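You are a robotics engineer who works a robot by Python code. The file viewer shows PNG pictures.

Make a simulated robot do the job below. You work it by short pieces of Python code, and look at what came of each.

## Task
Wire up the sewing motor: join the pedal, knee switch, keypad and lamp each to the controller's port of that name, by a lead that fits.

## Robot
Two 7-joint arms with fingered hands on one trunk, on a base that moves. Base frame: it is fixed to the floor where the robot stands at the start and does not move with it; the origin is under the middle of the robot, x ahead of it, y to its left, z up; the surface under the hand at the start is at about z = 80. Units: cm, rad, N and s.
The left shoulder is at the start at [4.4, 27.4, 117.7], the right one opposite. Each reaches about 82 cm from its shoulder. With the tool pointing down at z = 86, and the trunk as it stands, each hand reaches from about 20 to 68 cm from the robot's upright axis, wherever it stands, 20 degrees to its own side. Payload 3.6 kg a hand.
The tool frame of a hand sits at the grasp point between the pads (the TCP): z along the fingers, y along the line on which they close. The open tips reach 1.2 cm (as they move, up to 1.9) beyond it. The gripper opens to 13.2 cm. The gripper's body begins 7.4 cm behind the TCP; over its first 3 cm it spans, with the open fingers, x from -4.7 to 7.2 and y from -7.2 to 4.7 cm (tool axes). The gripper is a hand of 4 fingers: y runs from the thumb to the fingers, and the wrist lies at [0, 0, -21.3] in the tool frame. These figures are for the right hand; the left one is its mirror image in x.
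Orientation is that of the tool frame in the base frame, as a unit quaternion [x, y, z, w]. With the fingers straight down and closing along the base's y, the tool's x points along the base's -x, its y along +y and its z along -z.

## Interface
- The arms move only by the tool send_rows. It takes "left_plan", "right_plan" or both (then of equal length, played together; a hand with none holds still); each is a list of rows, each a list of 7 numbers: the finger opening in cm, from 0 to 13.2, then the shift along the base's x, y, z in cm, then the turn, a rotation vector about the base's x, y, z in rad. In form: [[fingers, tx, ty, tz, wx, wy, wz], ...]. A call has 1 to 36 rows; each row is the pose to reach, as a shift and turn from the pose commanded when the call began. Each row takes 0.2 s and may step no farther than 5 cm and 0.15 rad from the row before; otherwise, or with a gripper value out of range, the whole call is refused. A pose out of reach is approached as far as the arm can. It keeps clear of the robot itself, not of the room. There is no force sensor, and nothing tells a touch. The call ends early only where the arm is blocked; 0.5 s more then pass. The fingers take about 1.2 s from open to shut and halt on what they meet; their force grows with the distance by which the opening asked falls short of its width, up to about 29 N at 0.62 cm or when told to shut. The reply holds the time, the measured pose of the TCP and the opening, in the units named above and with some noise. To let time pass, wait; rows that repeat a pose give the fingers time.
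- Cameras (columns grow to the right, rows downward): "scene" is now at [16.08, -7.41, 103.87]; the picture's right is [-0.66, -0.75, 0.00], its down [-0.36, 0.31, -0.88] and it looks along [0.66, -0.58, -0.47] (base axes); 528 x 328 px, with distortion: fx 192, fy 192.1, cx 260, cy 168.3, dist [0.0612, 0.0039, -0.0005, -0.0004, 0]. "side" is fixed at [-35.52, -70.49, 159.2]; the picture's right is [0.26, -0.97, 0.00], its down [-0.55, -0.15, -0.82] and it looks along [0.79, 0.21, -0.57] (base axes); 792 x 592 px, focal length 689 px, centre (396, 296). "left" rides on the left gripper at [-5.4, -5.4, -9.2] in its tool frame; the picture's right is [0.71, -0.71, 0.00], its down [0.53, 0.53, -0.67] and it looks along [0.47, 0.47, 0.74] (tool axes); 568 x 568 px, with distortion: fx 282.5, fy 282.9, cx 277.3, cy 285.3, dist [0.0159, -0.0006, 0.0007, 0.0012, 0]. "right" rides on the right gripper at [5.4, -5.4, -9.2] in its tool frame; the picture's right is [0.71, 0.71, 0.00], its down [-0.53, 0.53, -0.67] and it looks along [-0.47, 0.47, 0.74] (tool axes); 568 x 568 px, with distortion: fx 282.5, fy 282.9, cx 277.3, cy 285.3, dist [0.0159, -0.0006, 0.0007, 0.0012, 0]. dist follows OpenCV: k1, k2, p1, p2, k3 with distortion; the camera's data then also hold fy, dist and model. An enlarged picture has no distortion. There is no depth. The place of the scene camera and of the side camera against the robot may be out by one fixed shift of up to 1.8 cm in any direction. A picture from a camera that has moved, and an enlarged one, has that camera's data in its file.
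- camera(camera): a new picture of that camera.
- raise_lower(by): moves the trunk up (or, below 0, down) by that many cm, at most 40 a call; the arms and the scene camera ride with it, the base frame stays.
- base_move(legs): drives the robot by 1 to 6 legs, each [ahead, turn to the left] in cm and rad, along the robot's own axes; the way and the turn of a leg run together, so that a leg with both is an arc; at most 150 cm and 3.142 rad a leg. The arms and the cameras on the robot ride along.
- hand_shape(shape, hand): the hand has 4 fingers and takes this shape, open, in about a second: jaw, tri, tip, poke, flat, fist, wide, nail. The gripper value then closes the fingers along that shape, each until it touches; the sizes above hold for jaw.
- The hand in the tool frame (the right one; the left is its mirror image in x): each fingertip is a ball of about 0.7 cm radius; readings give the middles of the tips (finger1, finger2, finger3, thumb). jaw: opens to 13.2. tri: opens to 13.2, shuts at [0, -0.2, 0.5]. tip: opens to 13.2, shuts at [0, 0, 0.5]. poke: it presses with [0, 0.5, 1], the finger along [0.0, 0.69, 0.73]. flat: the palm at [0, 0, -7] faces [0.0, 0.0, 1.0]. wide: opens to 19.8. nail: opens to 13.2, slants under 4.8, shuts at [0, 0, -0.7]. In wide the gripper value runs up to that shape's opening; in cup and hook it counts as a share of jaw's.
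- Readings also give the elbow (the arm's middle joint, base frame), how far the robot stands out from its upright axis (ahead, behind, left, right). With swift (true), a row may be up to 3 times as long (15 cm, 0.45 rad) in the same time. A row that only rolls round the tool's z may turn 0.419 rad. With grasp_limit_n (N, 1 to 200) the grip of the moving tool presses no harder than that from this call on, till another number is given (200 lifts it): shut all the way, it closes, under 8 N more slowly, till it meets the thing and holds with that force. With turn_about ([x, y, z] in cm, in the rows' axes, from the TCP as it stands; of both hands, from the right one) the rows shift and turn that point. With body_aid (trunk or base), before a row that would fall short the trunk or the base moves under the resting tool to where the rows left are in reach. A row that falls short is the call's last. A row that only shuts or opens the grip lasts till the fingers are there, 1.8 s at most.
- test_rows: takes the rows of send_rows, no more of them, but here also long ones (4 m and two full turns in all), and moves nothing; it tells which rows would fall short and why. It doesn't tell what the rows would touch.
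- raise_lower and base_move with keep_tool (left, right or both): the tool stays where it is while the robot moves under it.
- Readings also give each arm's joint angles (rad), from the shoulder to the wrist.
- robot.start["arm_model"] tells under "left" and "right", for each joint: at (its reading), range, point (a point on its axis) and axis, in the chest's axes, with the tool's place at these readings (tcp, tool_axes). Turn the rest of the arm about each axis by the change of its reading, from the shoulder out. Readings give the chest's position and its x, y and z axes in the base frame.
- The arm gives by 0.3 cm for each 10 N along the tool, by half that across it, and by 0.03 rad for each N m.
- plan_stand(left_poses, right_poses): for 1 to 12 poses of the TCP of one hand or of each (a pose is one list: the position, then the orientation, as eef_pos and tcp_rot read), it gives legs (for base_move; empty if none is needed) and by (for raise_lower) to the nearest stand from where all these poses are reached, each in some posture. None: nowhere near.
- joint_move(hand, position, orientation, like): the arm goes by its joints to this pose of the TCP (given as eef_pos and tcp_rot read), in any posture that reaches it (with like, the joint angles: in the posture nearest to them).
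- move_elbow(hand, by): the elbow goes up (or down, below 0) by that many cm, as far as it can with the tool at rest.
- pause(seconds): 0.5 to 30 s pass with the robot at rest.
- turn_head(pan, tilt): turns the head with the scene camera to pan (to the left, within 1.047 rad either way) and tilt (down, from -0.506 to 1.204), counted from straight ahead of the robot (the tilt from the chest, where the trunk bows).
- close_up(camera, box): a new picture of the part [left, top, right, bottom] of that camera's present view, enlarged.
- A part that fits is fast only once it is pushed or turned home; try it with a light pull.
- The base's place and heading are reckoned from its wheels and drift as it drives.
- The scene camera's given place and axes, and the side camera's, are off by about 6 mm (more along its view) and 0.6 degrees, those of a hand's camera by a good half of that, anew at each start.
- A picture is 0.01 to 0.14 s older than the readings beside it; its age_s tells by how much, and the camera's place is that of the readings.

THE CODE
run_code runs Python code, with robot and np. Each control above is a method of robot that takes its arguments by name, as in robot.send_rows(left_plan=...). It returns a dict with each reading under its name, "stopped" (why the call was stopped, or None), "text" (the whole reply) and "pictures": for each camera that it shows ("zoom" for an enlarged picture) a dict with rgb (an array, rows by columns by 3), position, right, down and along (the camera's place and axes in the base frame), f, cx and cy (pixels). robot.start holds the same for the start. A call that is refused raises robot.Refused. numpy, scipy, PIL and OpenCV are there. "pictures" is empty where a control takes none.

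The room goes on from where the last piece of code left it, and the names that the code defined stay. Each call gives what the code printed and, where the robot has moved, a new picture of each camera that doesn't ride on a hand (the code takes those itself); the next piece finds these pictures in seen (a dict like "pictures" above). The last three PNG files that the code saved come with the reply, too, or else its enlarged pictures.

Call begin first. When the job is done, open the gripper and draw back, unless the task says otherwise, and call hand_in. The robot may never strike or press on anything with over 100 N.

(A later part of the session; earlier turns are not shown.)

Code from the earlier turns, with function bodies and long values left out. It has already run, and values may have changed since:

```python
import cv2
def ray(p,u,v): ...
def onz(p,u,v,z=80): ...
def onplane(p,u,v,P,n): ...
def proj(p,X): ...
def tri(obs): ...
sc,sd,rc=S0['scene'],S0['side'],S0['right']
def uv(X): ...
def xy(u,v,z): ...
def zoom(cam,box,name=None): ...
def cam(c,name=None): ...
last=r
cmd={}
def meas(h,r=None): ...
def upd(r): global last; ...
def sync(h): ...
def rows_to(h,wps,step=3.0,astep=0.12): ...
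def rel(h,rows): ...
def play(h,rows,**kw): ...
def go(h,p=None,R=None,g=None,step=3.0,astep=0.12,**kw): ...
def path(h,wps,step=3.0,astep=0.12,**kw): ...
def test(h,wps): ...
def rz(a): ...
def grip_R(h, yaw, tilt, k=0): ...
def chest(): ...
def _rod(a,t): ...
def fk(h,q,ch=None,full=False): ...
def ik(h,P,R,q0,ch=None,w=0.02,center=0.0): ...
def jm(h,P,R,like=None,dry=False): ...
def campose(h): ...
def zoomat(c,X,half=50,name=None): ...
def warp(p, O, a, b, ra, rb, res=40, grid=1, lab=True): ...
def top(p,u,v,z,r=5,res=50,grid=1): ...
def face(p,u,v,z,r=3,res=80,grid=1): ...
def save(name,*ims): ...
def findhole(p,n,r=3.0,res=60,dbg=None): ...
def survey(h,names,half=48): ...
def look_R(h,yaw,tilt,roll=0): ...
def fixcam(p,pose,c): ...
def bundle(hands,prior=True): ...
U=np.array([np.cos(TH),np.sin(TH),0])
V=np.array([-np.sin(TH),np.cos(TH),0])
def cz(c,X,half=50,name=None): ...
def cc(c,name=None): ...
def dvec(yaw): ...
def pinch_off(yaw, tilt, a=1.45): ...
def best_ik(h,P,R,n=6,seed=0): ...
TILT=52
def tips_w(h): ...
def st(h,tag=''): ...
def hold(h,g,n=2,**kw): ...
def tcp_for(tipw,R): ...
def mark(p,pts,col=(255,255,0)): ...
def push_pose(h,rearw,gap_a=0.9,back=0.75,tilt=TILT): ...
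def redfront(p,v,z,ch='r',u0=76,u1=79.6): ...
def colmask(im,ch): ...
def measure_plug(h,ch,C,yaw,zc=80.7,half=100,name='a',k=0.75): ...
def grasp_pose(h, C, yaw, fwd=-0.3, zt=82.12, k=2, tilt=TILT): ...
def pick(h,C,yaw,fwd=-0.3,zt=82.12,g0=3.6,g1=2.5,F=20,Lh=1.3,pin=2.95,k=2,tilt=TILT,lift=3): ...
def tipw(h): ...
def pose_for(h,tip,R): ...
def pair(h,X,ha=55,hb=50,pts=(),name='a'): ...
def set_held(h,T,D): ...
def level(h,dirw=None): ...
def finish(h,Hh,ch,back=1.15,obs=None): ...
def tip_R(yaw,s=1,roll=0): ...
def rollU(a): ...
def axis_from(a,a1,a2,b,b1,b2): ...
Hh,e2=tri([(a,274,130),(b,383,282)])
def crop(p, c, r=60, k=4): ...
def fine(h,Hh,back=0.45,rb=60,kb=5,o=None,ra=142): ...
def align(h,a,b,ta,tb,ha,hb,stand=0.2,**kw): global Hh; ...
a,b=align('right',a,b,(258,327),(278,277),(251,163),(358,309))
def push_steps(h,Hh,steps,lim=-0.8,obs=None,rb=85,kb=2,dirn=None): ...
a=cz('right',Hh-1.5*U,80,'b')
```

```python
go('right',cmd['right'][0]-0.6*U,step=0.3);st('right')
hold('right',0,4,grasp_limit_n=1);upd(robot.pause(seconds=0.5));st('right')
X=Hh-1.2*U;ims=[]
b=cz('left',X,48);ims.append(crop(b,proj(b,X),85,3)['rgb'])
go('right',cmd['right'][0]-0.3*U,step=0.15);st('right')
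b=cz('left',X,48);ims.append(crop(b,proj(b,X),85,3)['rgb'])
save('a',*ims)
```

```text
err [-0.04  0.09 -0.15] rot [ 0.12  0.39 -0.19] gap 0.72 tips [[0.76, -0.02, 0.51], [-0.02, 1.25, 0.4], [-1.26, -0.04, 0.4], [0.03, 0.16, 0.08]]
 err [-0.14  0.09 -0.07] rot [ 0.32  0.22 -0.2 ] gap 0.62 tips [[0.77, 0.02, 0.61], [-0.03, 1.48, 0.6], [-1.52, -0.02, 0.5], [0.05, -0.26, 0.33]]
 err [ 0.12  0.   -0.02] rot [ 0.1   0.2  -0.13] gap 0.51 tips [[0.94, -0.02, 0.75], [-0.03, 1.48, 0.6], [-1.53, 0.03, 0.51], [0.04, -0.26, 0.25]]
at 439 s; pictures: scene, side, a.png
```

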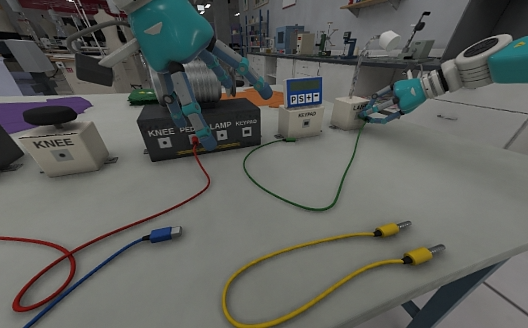

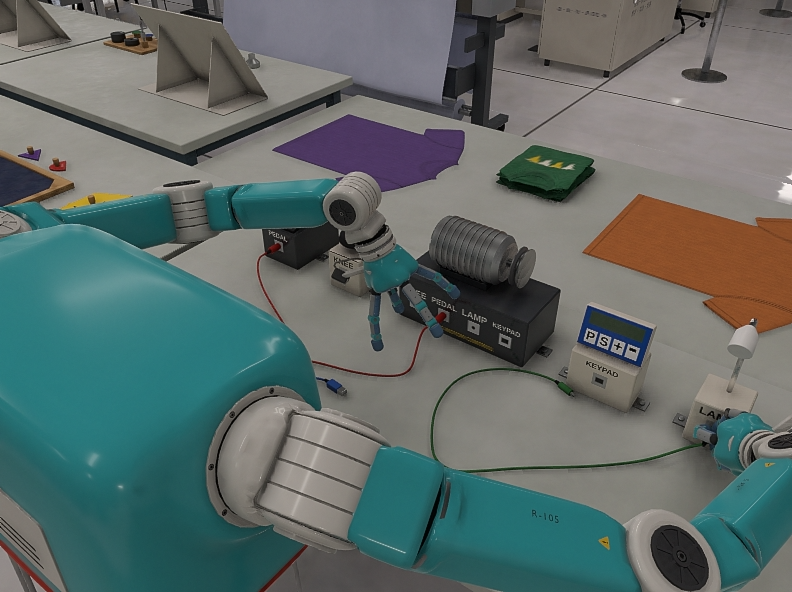

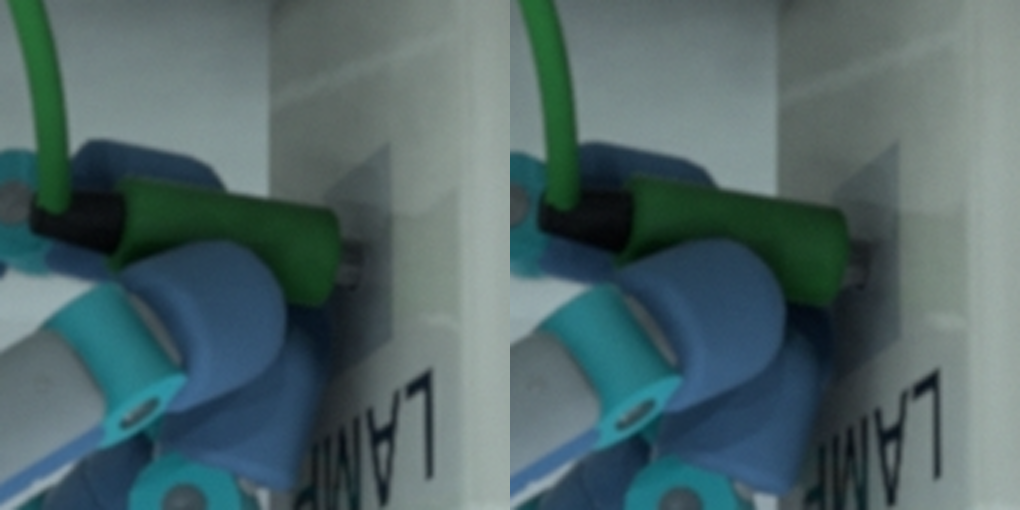

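```python
ims=[]
play('right',[(cmd['right'][0]-0.3*U,cmd['right'][1],1.9),(cmd['right'][0]-0.55*U,cmd['right'][1],1.9),(cmd['right'][0]-0.7*U,cmd['right'][1],1.9)]);upd(robot.pause(seconds=1.0));st('right')
b=cz('left',X,48);ims.append(crop(b,proj(b,X),85,3)['rgb'])
hold('right',2.6,2,grasp_limit_n=30)
go('right',cmd['right'][0]-1.3*U,step=0.4);upd(robot.pause(seconds=0.5));st('right')
b=cz('left',X,48);b=crop(b,proj(b,X),85,3);ims.append(b['rgb'])
a=cz('right',Hh-2*U,80);save('a',*ims,a['rgb'])
```

```text
err [ 0.03  0.03 -0.19] rot [ 0.17  0.28 -0.08] gap 1.95 tips [[1.59, -0.05, 0.54], [0.05, 1.59, 0.49], [-1.69, -0.02, 0.49], [-0.04, -1.53, 0.49]]
 err [ 0.01  0.05 -0.29] rot [ 0.17  0.28 -0.08] gap 2.72 tips [[1.99, -0.03, 0.56], [0.0, 1.92, 0.52], [-1.99, -0.04, 0.53], [0.03, -1.99, 0.48]]
at 444 s; pictures: scene, side, a.png
```

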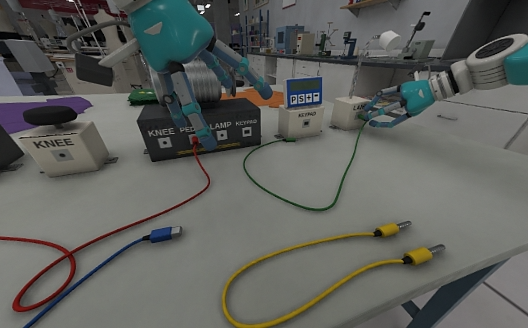

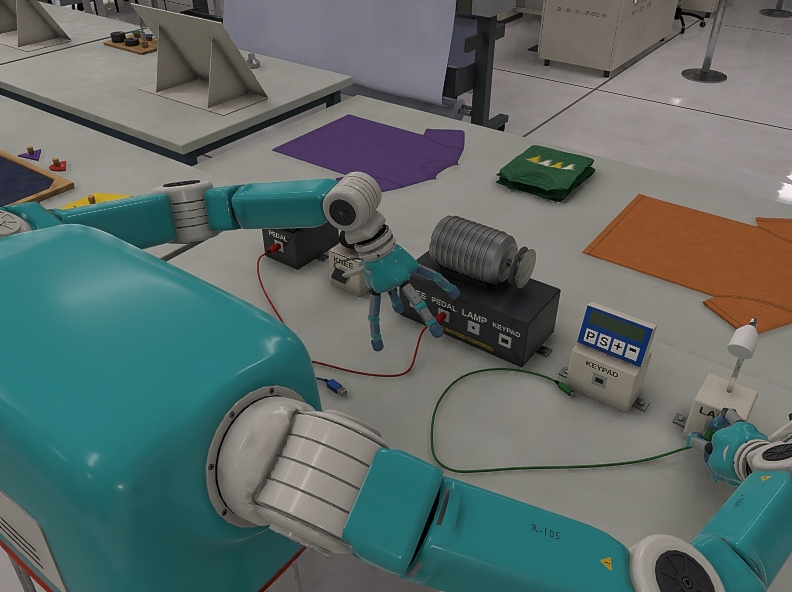

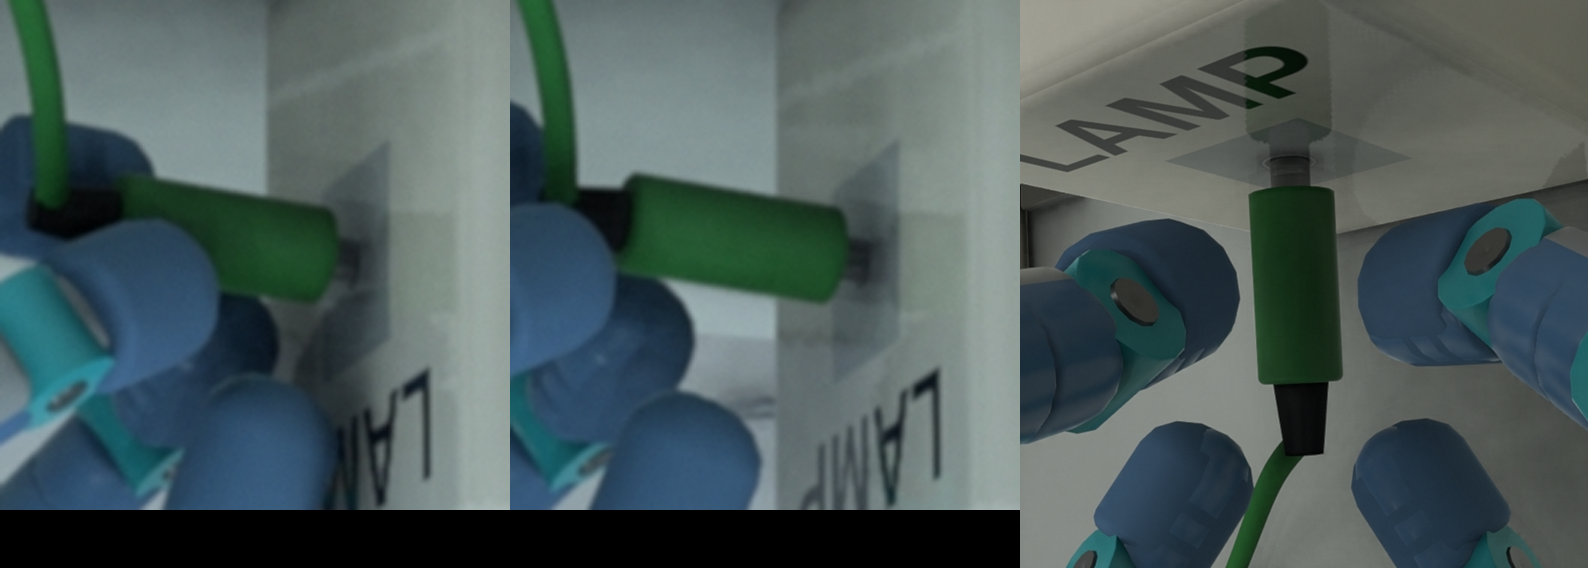

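```python
Rr,e1=tri([(a,280,384),(b,115,222)]);Hh,e2=tri([(a,270,162),(b,348,262)]);print(uv(Rr),e1,uv(Hh),e2)
def push_pose2(h,rearw,roll=0,a=0.85,back=0.95,tilt=TILT):
    Q=rollU(roll);return rearw-back*U-Q.apply(pinch_off(0,tilt,a)),Q*grip_R(h,0,tilt,2)
Pp,Rp=push_pose2('right',Rr,40)
e=meas('right')[0]-cmd['right'][0]
go('right',Pp-0.7*e,Rp,step=0.4,astep=0.05);hold('right',0.8,3);upd(robot.pause(seconds=0.8));st('right');tw=tips_w('right');print(tw,(tw[1]+tw[2])/2)
b=cz('left',X,48);b=crop(b,proj(b,X-U),95,3);a=cz('right',Hh-2.5*U,80);save('a',b['rgb'],a['rgb'])
```

```text
[ 76.5  -72.62  84.17] [0.07 0.07] [ 79.49 -72.77  84.36] [0.01 0.01]
 err [ 0.02  0.03 -0.21] rot [ 0.37 -0.05 -0.14] gap 0.97 tips [[0.77, -0.03, 0.23], [0.04, 0.92, 0.4], [-1.12, -0.01, 0.51], [-0.03, -0.49, 0.24]]
[[ 76.22 -73.85  84.8 ]
 [ 75.62 -73.29  83.91]
 [ 75.61 -72.04  84.72]
 [ 76.08 -73.04  85.23]] [ 75.61 -72.67  84.31]
at 447 s; pictures: scene, side, a.png
```

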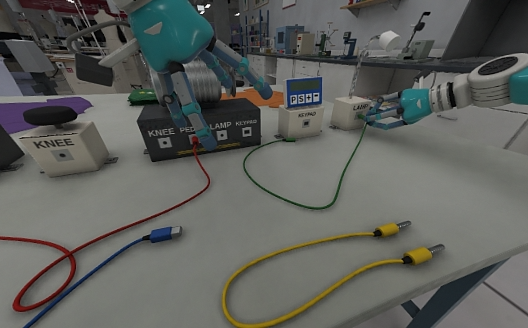

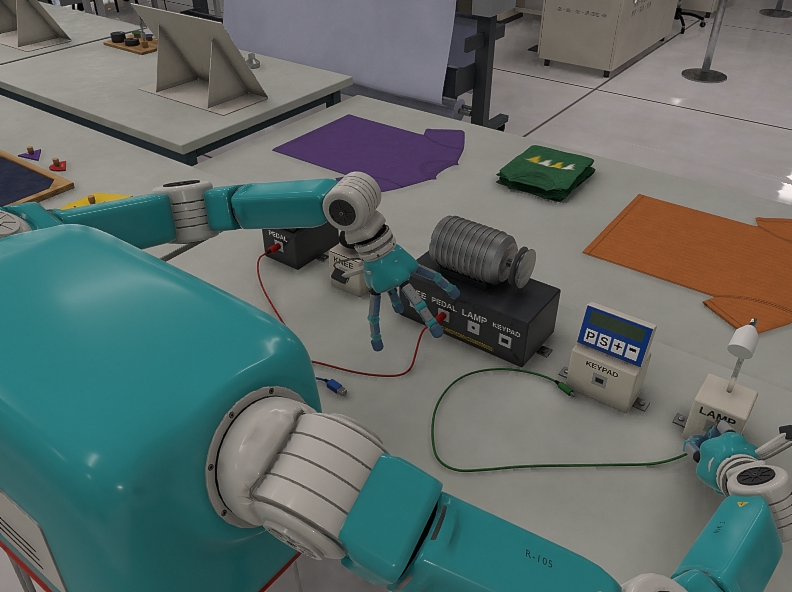

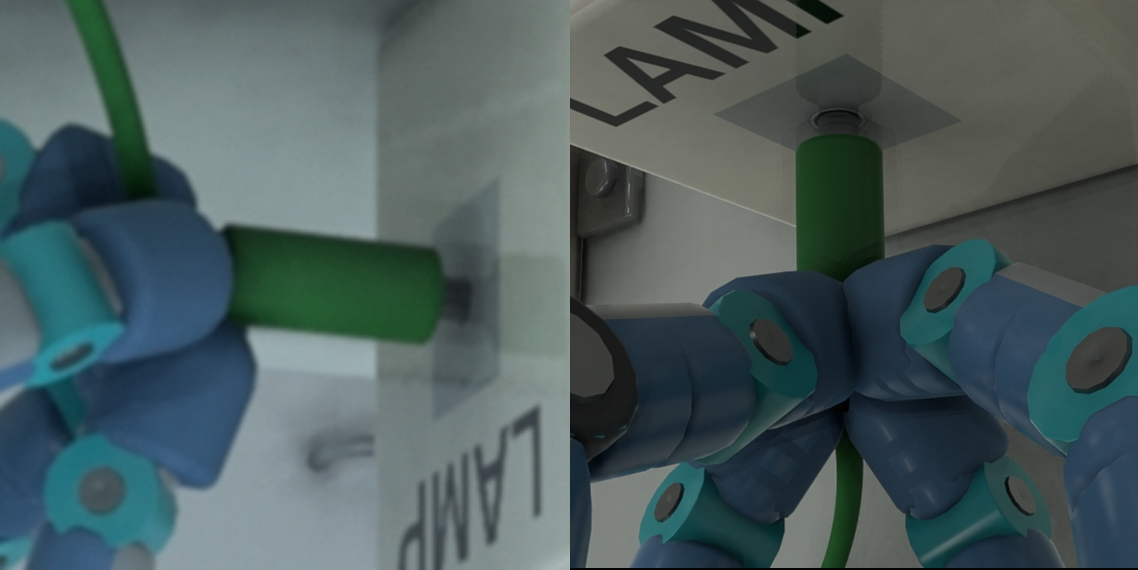

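```python
push_steps('right',Hh,[0.3,0.25,0.25,0.2,0.2,0.2,0.15,0.15],lim=-0.65)
a=cz('right',Hh-1.5*U,60,'b')
```

```text
0.3 err [-0.3   0.03 -0.29] u 75.67
0.25 err [-0.17 -0.03 -0.37] u 76.05
0.25 err [-0.25  0.01 -0.2 ] u 76.22
0.2 err [-0.28  0.12 -0.29] u 76.39
0.2 err [-0.36  0.03 -0.34] u 76.51
0.2 err [-0.17  0.19 -0.13] u 76.9
0.15 err [-0.08  0.1  -0.27] u 77.14
0.15 err [-0.1   0.09 -0.34] u 77.27
at 457 s; pictures: scene, side, a.png, b.png
```

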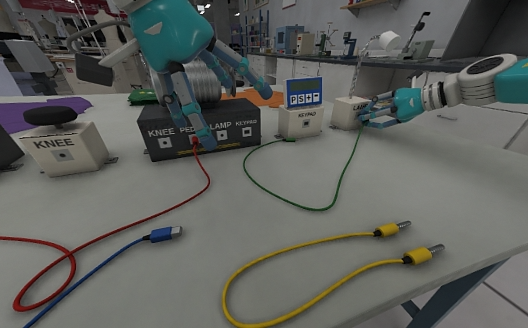

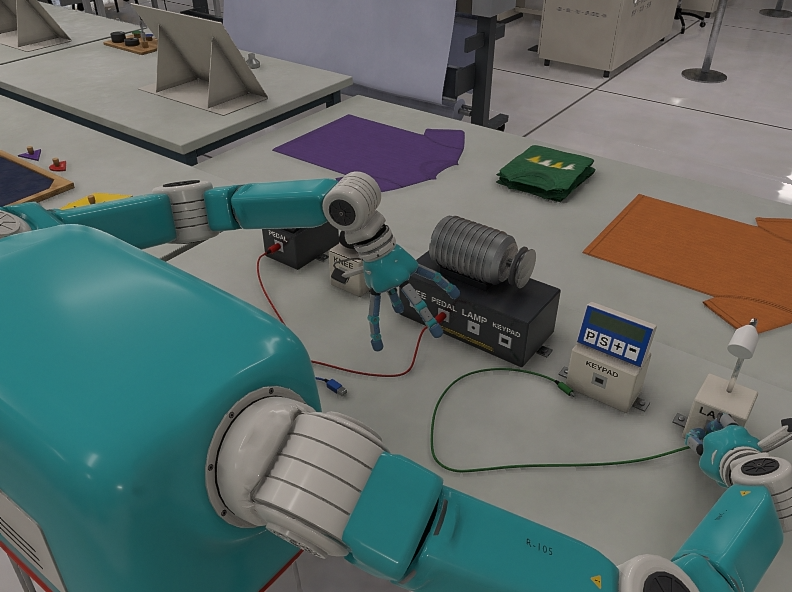

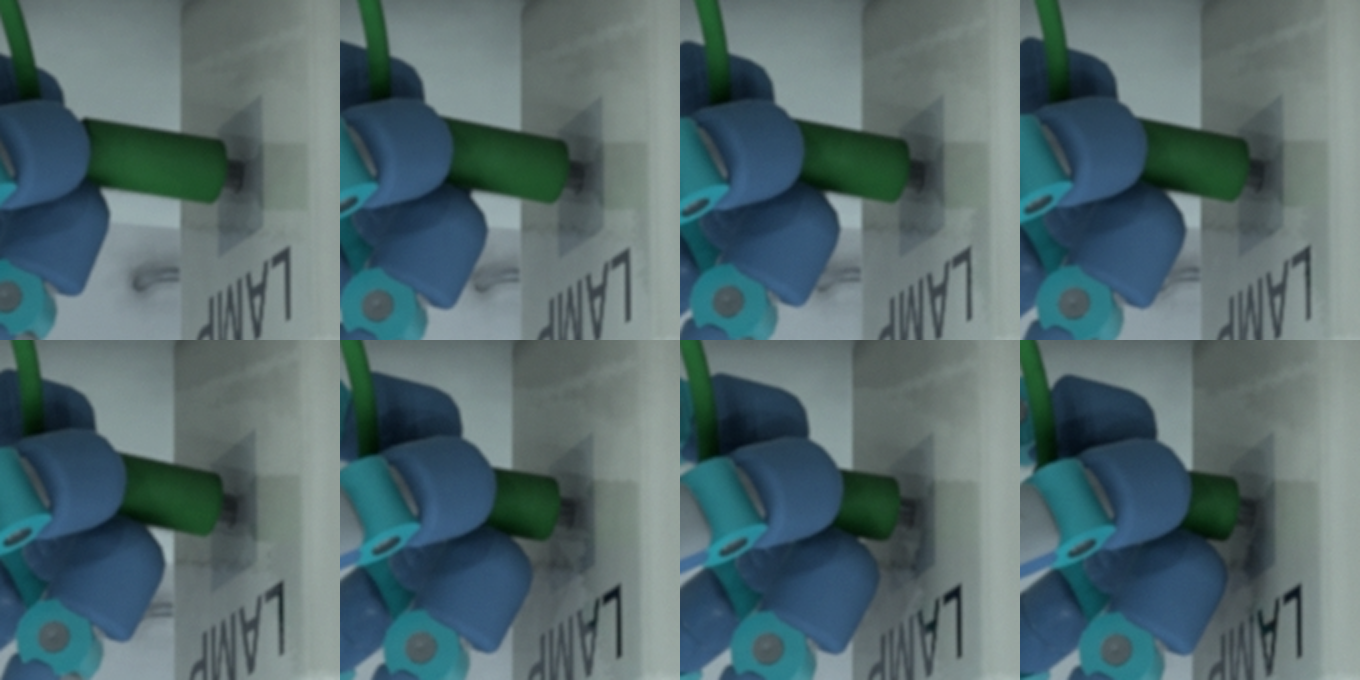

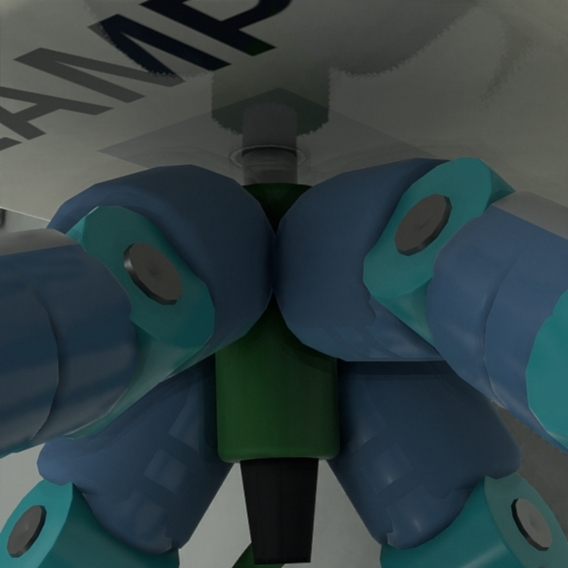

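```python
play('right',[(cmd['right'][0]-0.15*U,cmd['right'][1],2.2),(cmd['right'][0]-0.4*U,cmd['right'][1],2.2),(cmd['right'][0]-0.6*U,cmd['right'][1],2.2)]);upd(robot.pause(seconds=1.0))
Pp,Rp=push_pose2('right',Rr,40,a=1.0,back=-0.45,tilt=58)
e=meas('right')[0]-cmd['right'][0];print(uv(e))
go('right',Pp-0.8*e-0.25*U,Rp,step=0.3,astep=0.04);upd(robot.pause(seconds=0.8));st('right');tw=tips_w('right');print(tw,(tw[1]+tw[2])/2)
b=cz('left',X,48);b=crop(b,proj(b,X-U),95,3);a=cz('right',Hh-2.0*U,70);save('a',b['rgb'],a['rgb'])
```

```text
[ 0.08  0.02 -0.06]
 err [ 0.08  0.02 -0.03] rot [0.22 0.18 0.14] gap 2.21 tips [[1.8, -0.05, 0.43], [0.0, 1.81, 0.44], [-1.78, 0.04, 0.49], [0.02, -1.81, 0.5]]
[[ 77.88 -74.85  84.91]
 [ 76.51 -73.47  83.21]
 [ 76.55 -71.53  84.8 ]
 [ 77.94 -72.9   86.49]] [ 76.53 -72.5   84.  ]
at 460 s; pictures: scene, side, a.png
```

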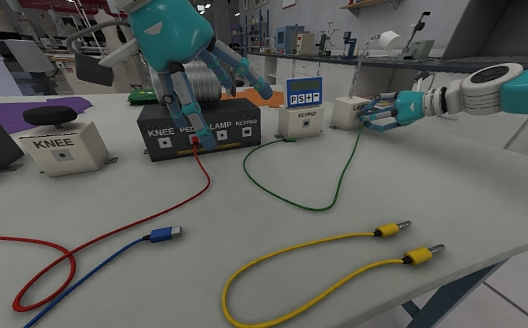

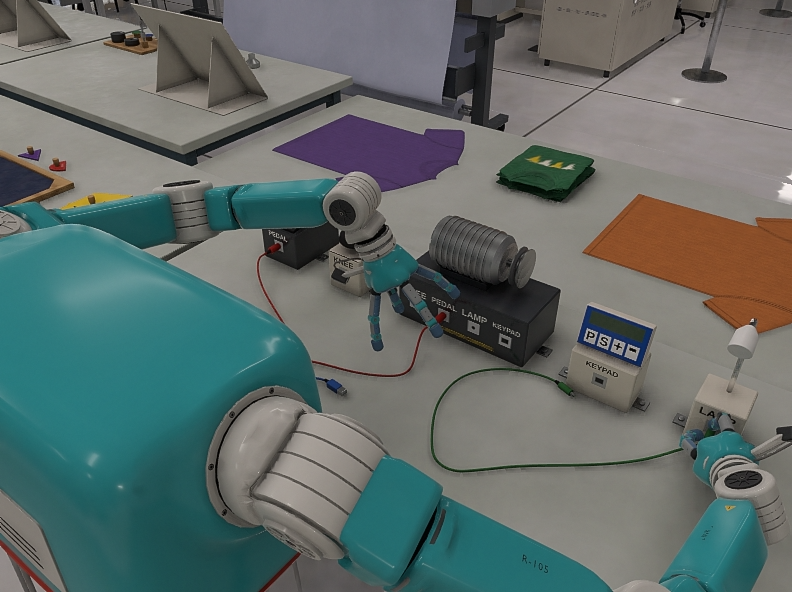

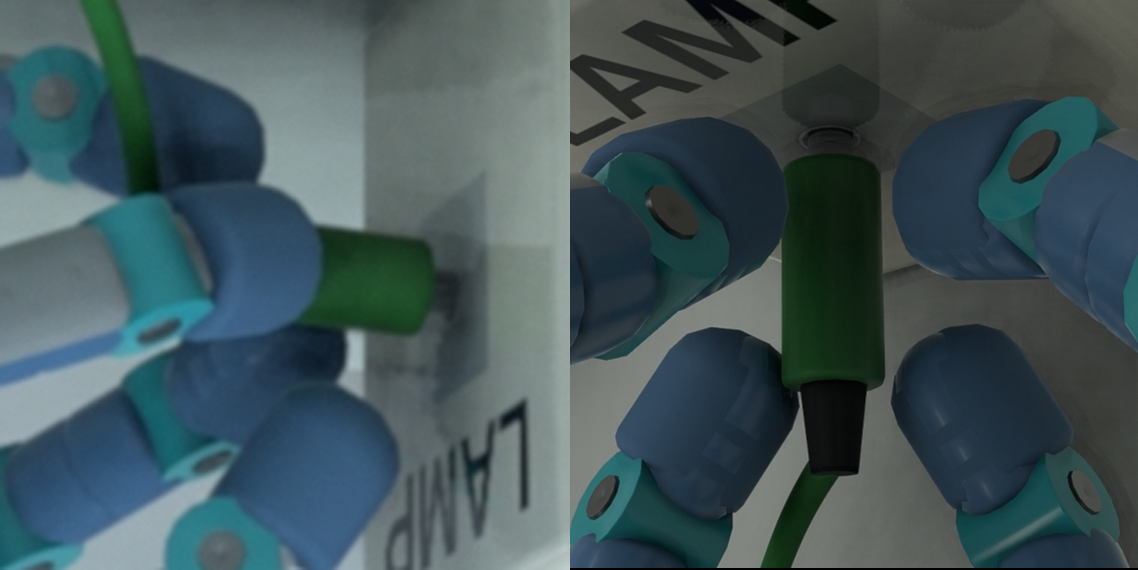

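```python
Q=rollU(40)
go('right',cmd['right'][0]+0.35*U+0.12*Q.apply(V));upd(robot.pause(seconds=0.5))
hold('right',0,4,grasp_limit_n=28);upd(robot.pause(seconds=0.5));st('right');tw=tips_w('right');print(tw,(tw[1]+tw[2])/2)
a0=cz('right',Hh-2.0*U,70);b=cz('left',X,48);b0=crop(b,proj(b,X-U),95,3)
save('b',b0['rgb'],a0['rgb'])
push_steps('right',Hh,[0.25,0.2,0.2,0.15],lim=-0.7)
a=cz('right',Hh-2.0*U,70,'c')
```

```text
err [ 0.22 -0.17 -0.07] rot [-0.   -0.   -0.11] gap 0.76 tips [[0.55, 0.0, 0.42], [0.1, 1.28, 0.4], [-1.38, 0.0, 0.4], [0.04, -0.45, 0.22]]
[[ 77.88 -73.8   84.9 ]
 [ 77.21 -73.58  83.74]
 [ 77.14 -72.01  84.9 ]
 [ 77.69 -73.32  85.39]] [ 77.18 -72.8   84.32]
0.25 err [-0.01 -0.18 -0.06] u 77.33
0.2 err [-0.19 -0.21 -0.07] u 77.35
0.2 err [-0.31 -0.17  0.06] u 77.43
0.15 err [-0.38 -0.09 -0.09] u 77.51
at 468 s; pictures: scene, side, b.png, a.png, c.png
```

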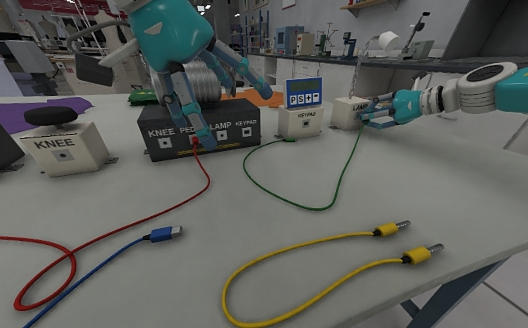

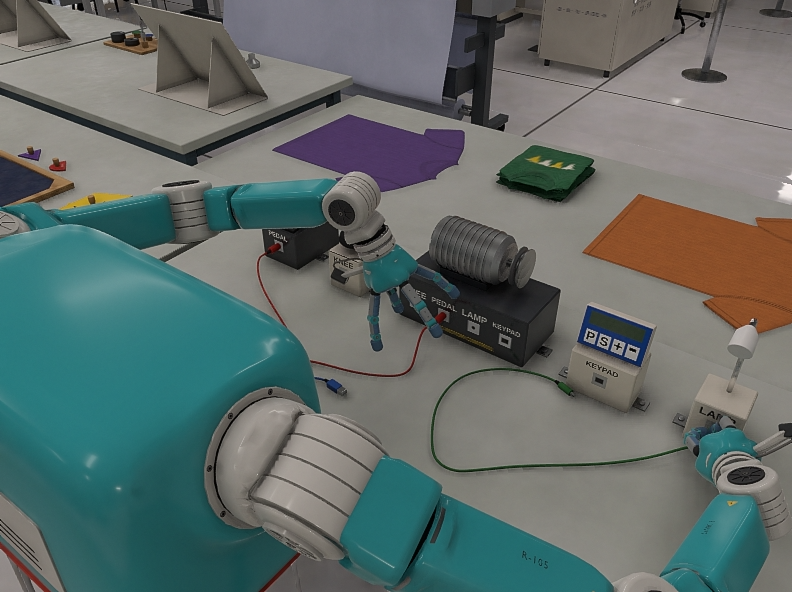

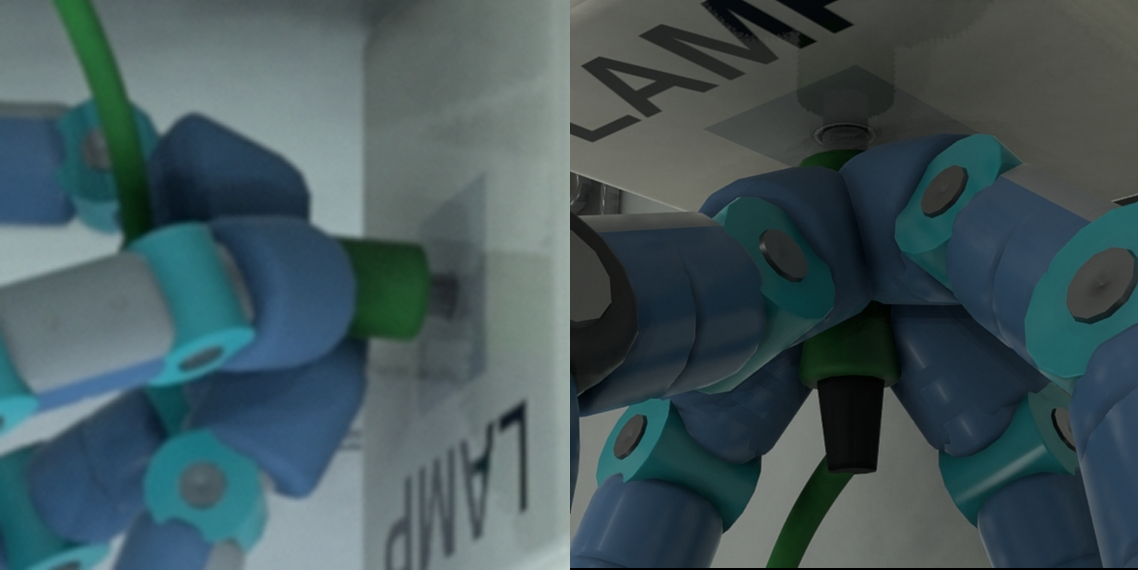

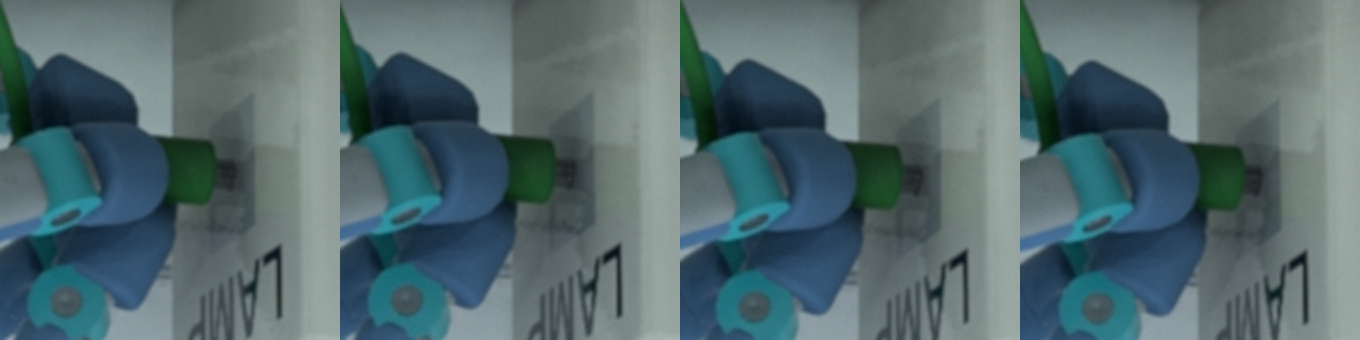

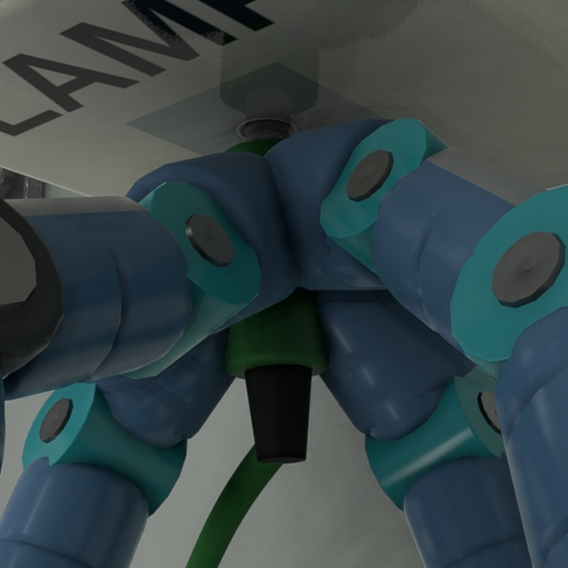

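```python
push_steps('right',Hh,[0.15,0.15,0.15,0.15,0.15,0.15,0.1,0.1],lim=-0.75)
a=cz('right',Hh-2.0*U,70,'c');st('right')
```

```text
0.15 err [-0.54 -0.19 -0.1 ] u 77.51
0.15 err [-0.36 -0.22 -0.1 ] u 77.84
0.15 err [-0.48 -0.22 -0.11] u 77.86
0.15 err [-0.61 -0.22 -0.09] u 77.88
0.15 err [-0.76 -0.11 -0.04] u 77.88
 err [-0.76 -0.11 -0.04] rot [0.25 0.29 0.25] gap 0.83 tips [[0.55, 0.0, 0.42], [0.1, 1.28, 0.4], [-1.38, 0.0, 0.4], [-0.06, -0.26, 0.26]]
at 474 s; pictures: scene, side, a.png, c.png
```

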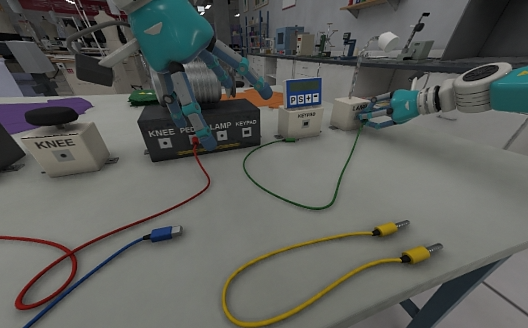

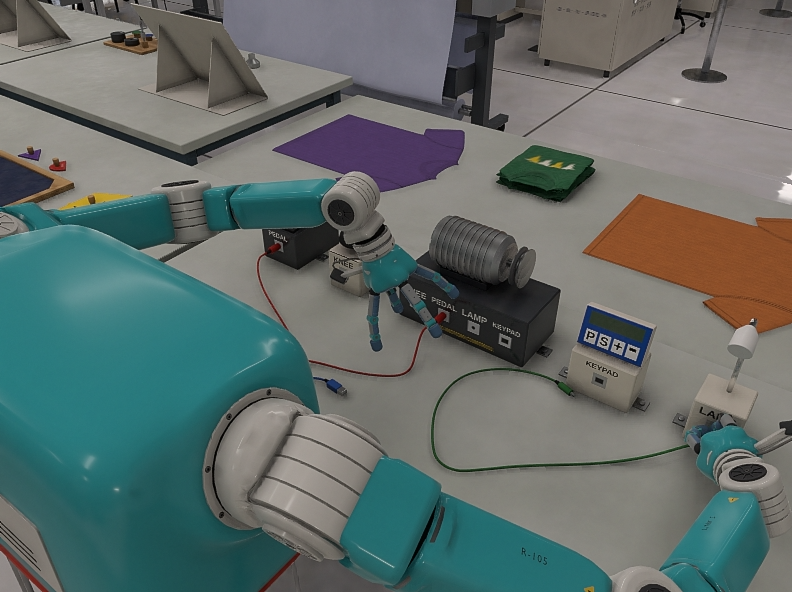

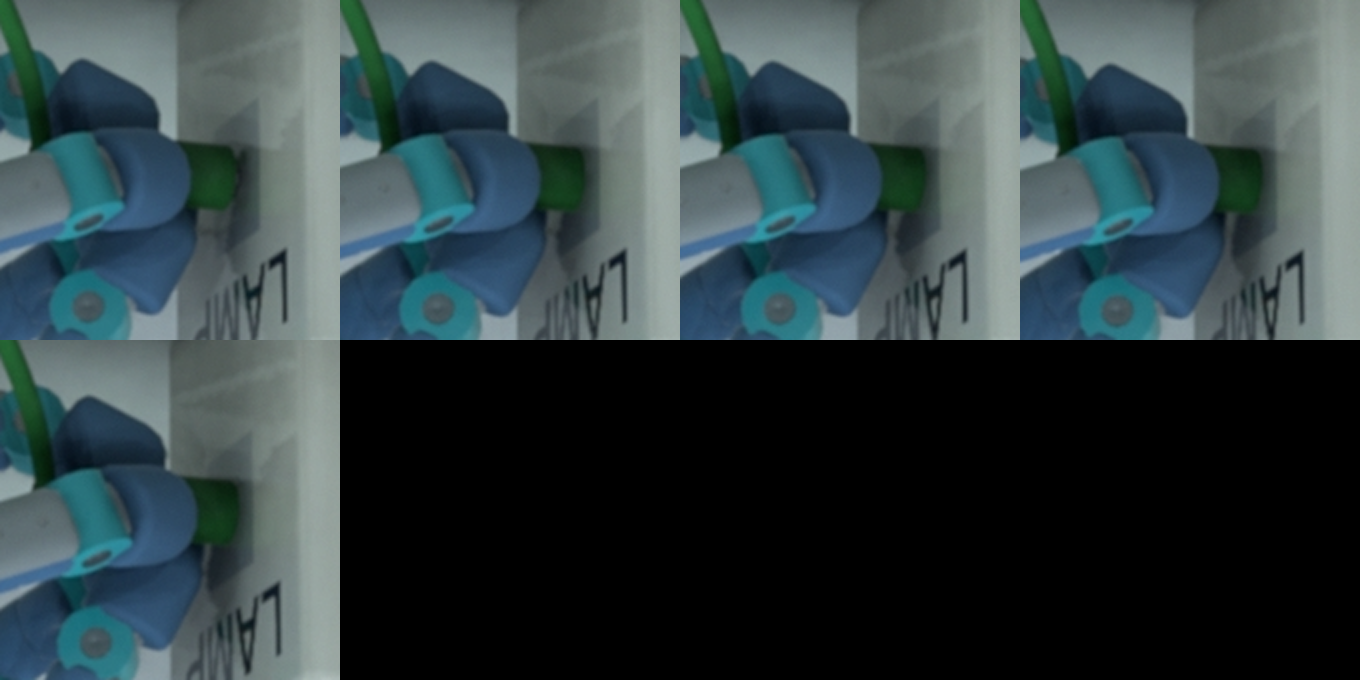

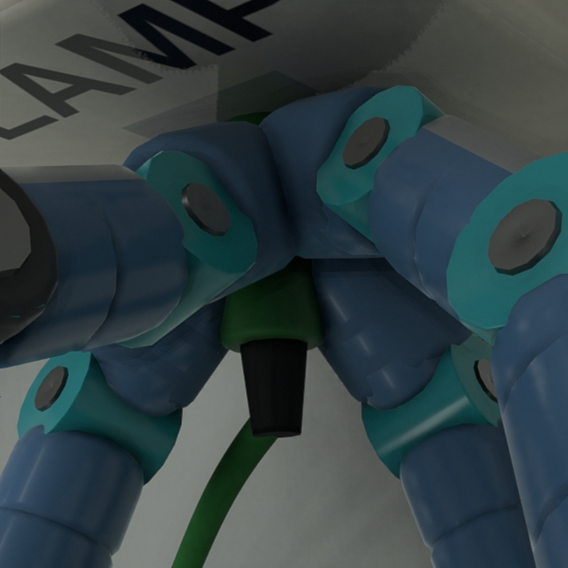

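```python
def release(h,Hh,lag,obs=None,up=True):
    o=obs or ('left' if h=='right' else 'right');hf=48 if o!='scene' else 28;X=Hh-1.2*U;ims=[]
    go(h,cmd[h][0]-lag*U,step=0.3)
    hold(h,0,3,grasp_limit_n=5)
    go(h,cmd[h][0]-0.3*U,step=0.15);upd(robot.pause(seconds=0.5));st(h,'pull')
    b=cz(o,X,hf);ims.append(crop(b,proj(b,X),85,3)['rgb'])
    hold(h,0,3,grasp_limit_n=1)
    P,R=cmd[h][:2]
    play(h,[(P-0.15*U,R,2.2),(P-0.4*U,R,2.2),(P-0.6*U,R,2.2)]);upd(robot.pause(seconds=0.8))
    hold(h,3.2,2,grasp_limit_n=30)
    up_=R.apply([(-1 if h=='left' else 1),-1,0]);up_-=U*(up_@U);up_/=np.linalg.norm(up_)
    go(h,cmd[h][0]-1.5*U+0.5*up_,step=0.7);go(h,cmd[h][0]-3*U+3*up_,step=1.2)
    b=cz(o,X,hf);ims.append(crop(b,proj(b,X),85,3)['rgb']);a=cz(h,X,55);save('a',*ims,a['rgb'])
release('right',Hh,0.85)
```

```text
pull err [ 0.   -0.06 -0.09] rot [ 0.02 -0.11  0.01] gap 0.74 tips [[0.67, -0.04, 0.48], [0.09, 1.39, 0.46], [-1.33, 0.0, 0.43], [-0.01, -0.61, 0.44]]
at 484 s; pictures: scene, side, a.png
```

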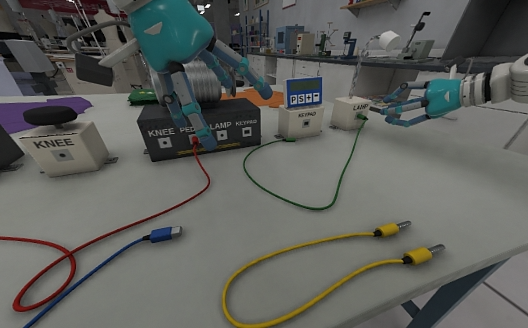

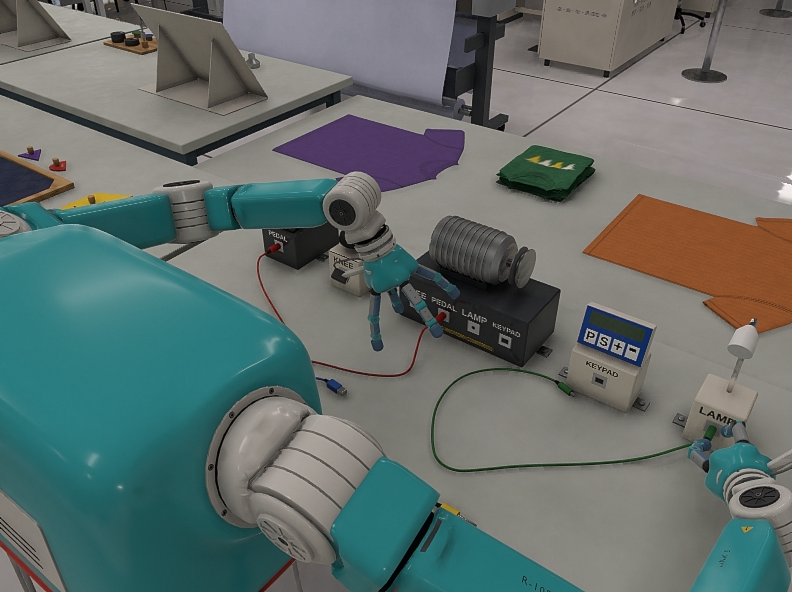

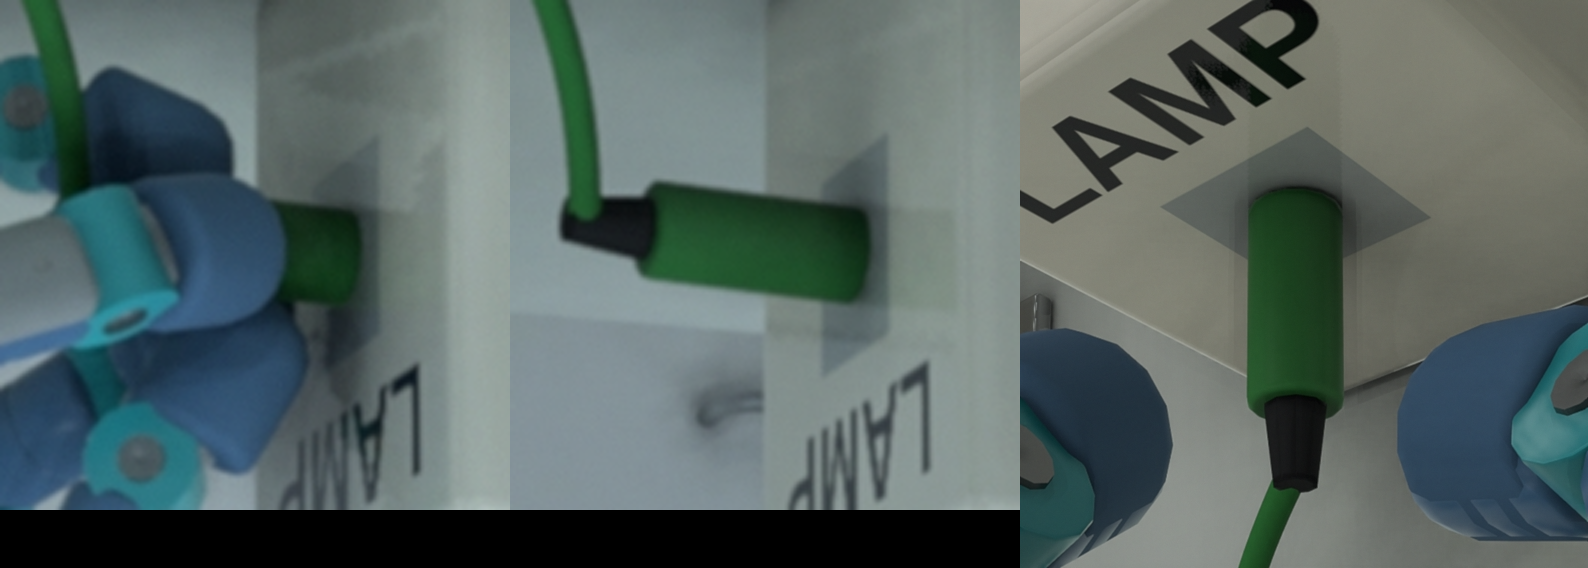

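```python
go('right',xy(63,-74,91),step=2)
go('right',xy(60,-62,95),grip_R('right',0,35,2),8)
go('left',xy(58,-12,100),grip_R('left',-60,20,0))
go('right',xy(67,-51,90),grip_R('right',0,35,2),13.2);upd(robot.pause(seconds=0.5))
p=cc('right','b');C=onz(sd,565,389,80.6)+0*U;print(uv(C))
Cg,yg=measure_plug('right','g',C,-110,zc=80.55,half=80,k=0.7)
print(last['right_joint angles'])
```

```text
[ 77.12 -51.41  80.6 ]
centre [ 78.89 -49.78] yaw -111.1 len 2.76 wid 1.27
[0.696, 1.005, -0.675, 2.073, -2.419, 1.428, 0.204]
at 492 s; pictures: scene, side, b.png, a.png
```

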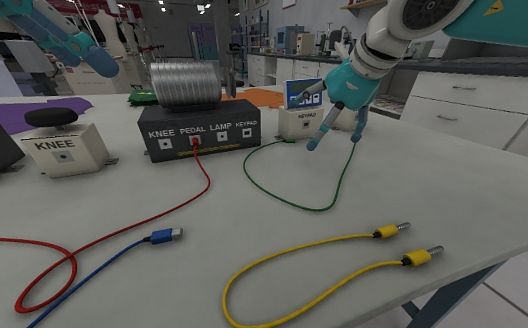

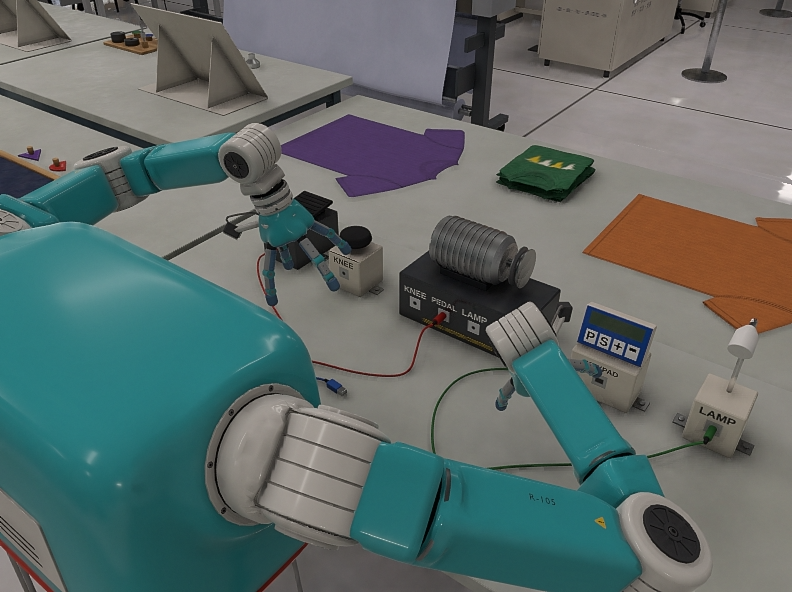

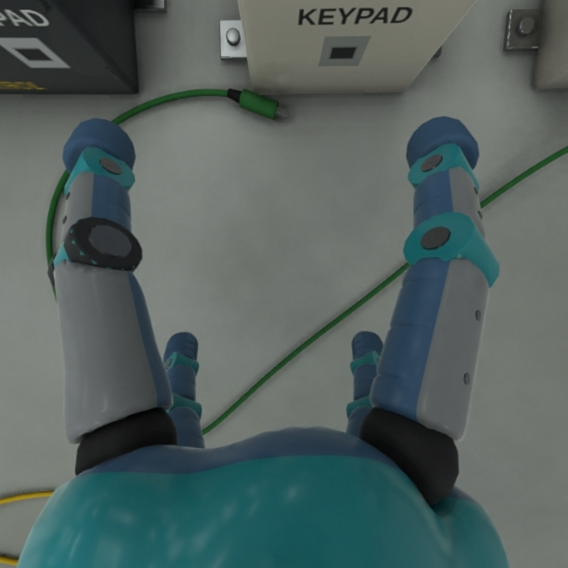

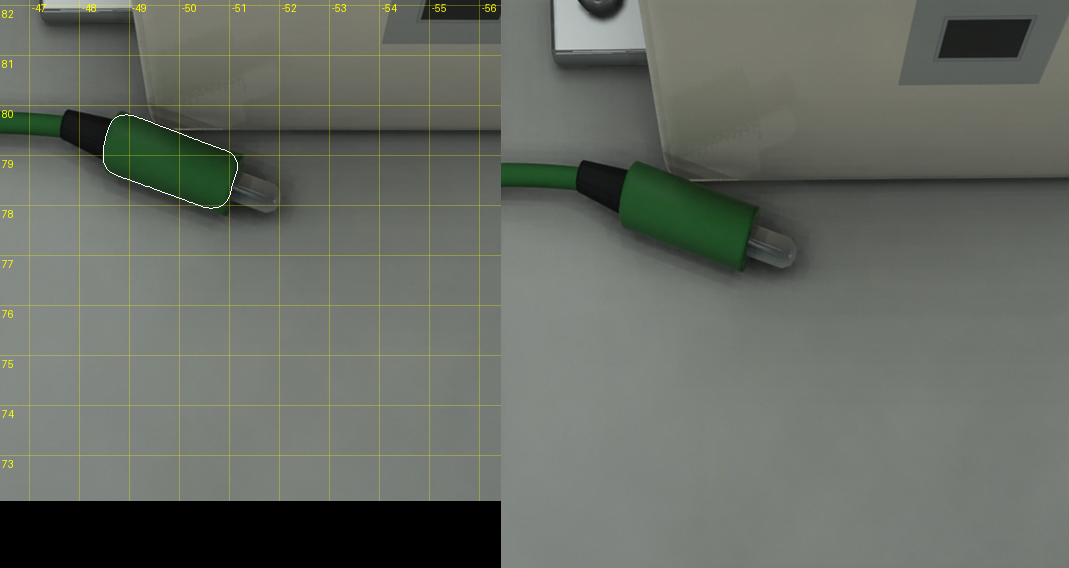

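```python
go('right',xy(62,-39,92),grip_R('right',0,40,2));upd(robot.pause(seconds=0.5))
p=cc('right');save('a',top(p,68,-40,80.18,r=15,res=28,grid=2))
```

```text
at 493 s; pictures: scene, side, a.png
```

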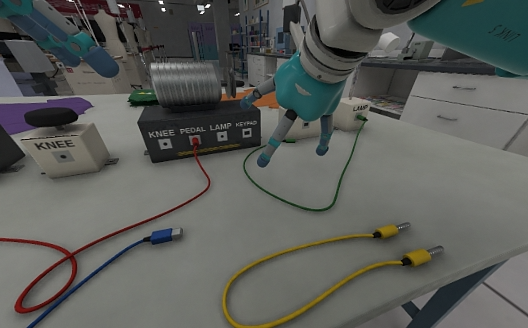

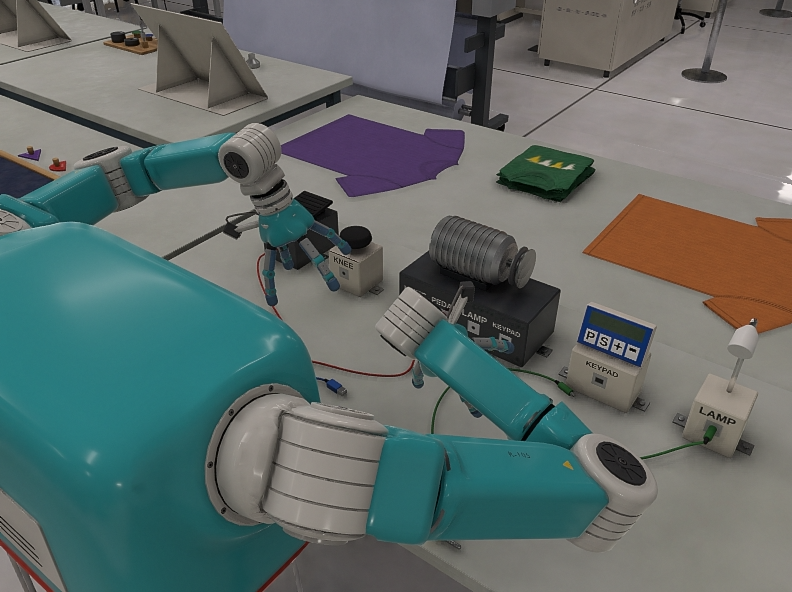

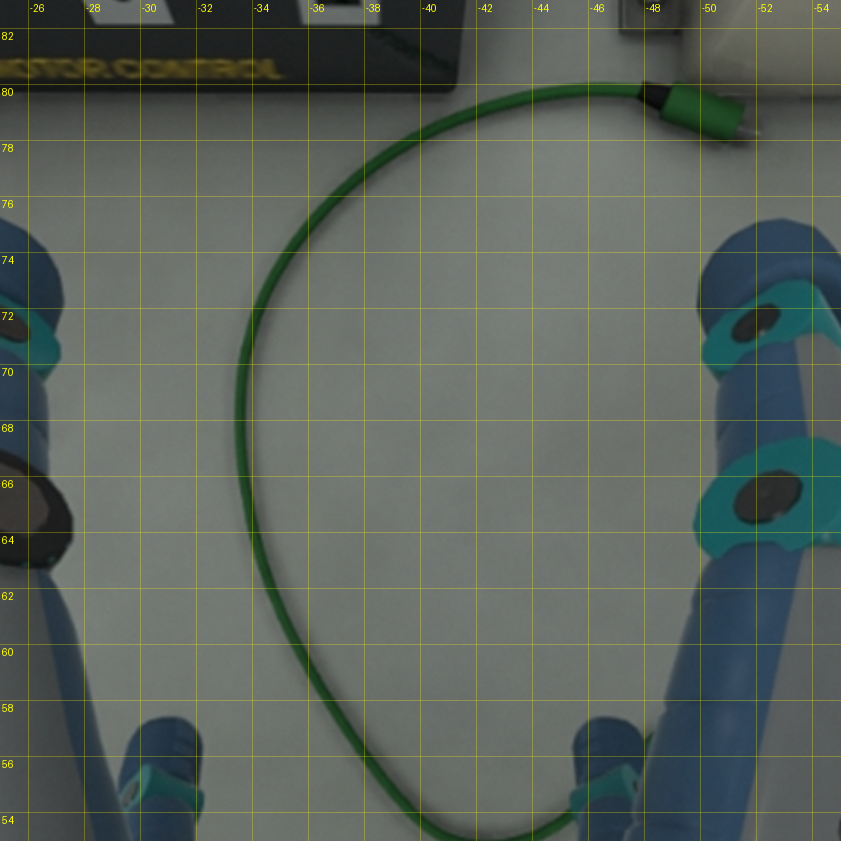

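```python
go('right',xy(62,-52,110),grip_R('right',-10,35,2),3)
go('left',xy(58,0,102))
qN=np.array([1.8,1.0,-1.7,1.9,1.0,-1.2,-1.9])
jm('right',xy(62,-52,110),grip_R('right',-10,35,2),like=qN)
Cc=xy(74,-35.4,80.18);yc=-27;tl=42
R=grip_R('right',yc,tl,2);P=Cc-pinch_off(yc,tl,0.7);P[2]=80.0
def z_for(tipz,tl,a): t=np.radians(tl);return tipz+0.5*np.cos(t)+a*np.sin(t)
P[2]=z_for(80.7,tl,1.15);print(uv(P))
path('right',[(P+[0,0,14]-5*U,R,2.0),(P+[0,0,5]-1*U,R),(P+[0,0,1.5],R)]);upd(robot.pause(seconds=0.6));st('right');print(tips_w('right'),last['right_joint angles'])
a=cz('right',Cc,90,'a')
```

```text
right ik [ 1.85  1.47 -1.49  2.26  1.37 -1.34 -2.53] 0.0 0.26
now [ 61.91 -52.05 110.08] [1.822, 1.475, -1.445, 2.258, 1.379, -1.36, -2.531]
[ 74.17 -35.48  81.84]
 err [ 0.01 -0.17 -0.11] rot [0.11 0.08 0.13] gap 1.89 tips [[1.71, 0.0, 0.46], [0.04, 1.65, 0.5], [-1.63, 0.04, 0.51], [0.04, -1.69, 0.64]]
[[ 74.7  -37.28  83.69]
 [ 73.17 -36.49  82.1 ]
 [ 74.2  -34.41  82.06]
 [ 75.89 -35.22  83.57]] [1.459, 0.461, -1.712, 1.457, 0.796, -1.349, -1.901]
at 506 s; pictures: scene, side, a.png
```

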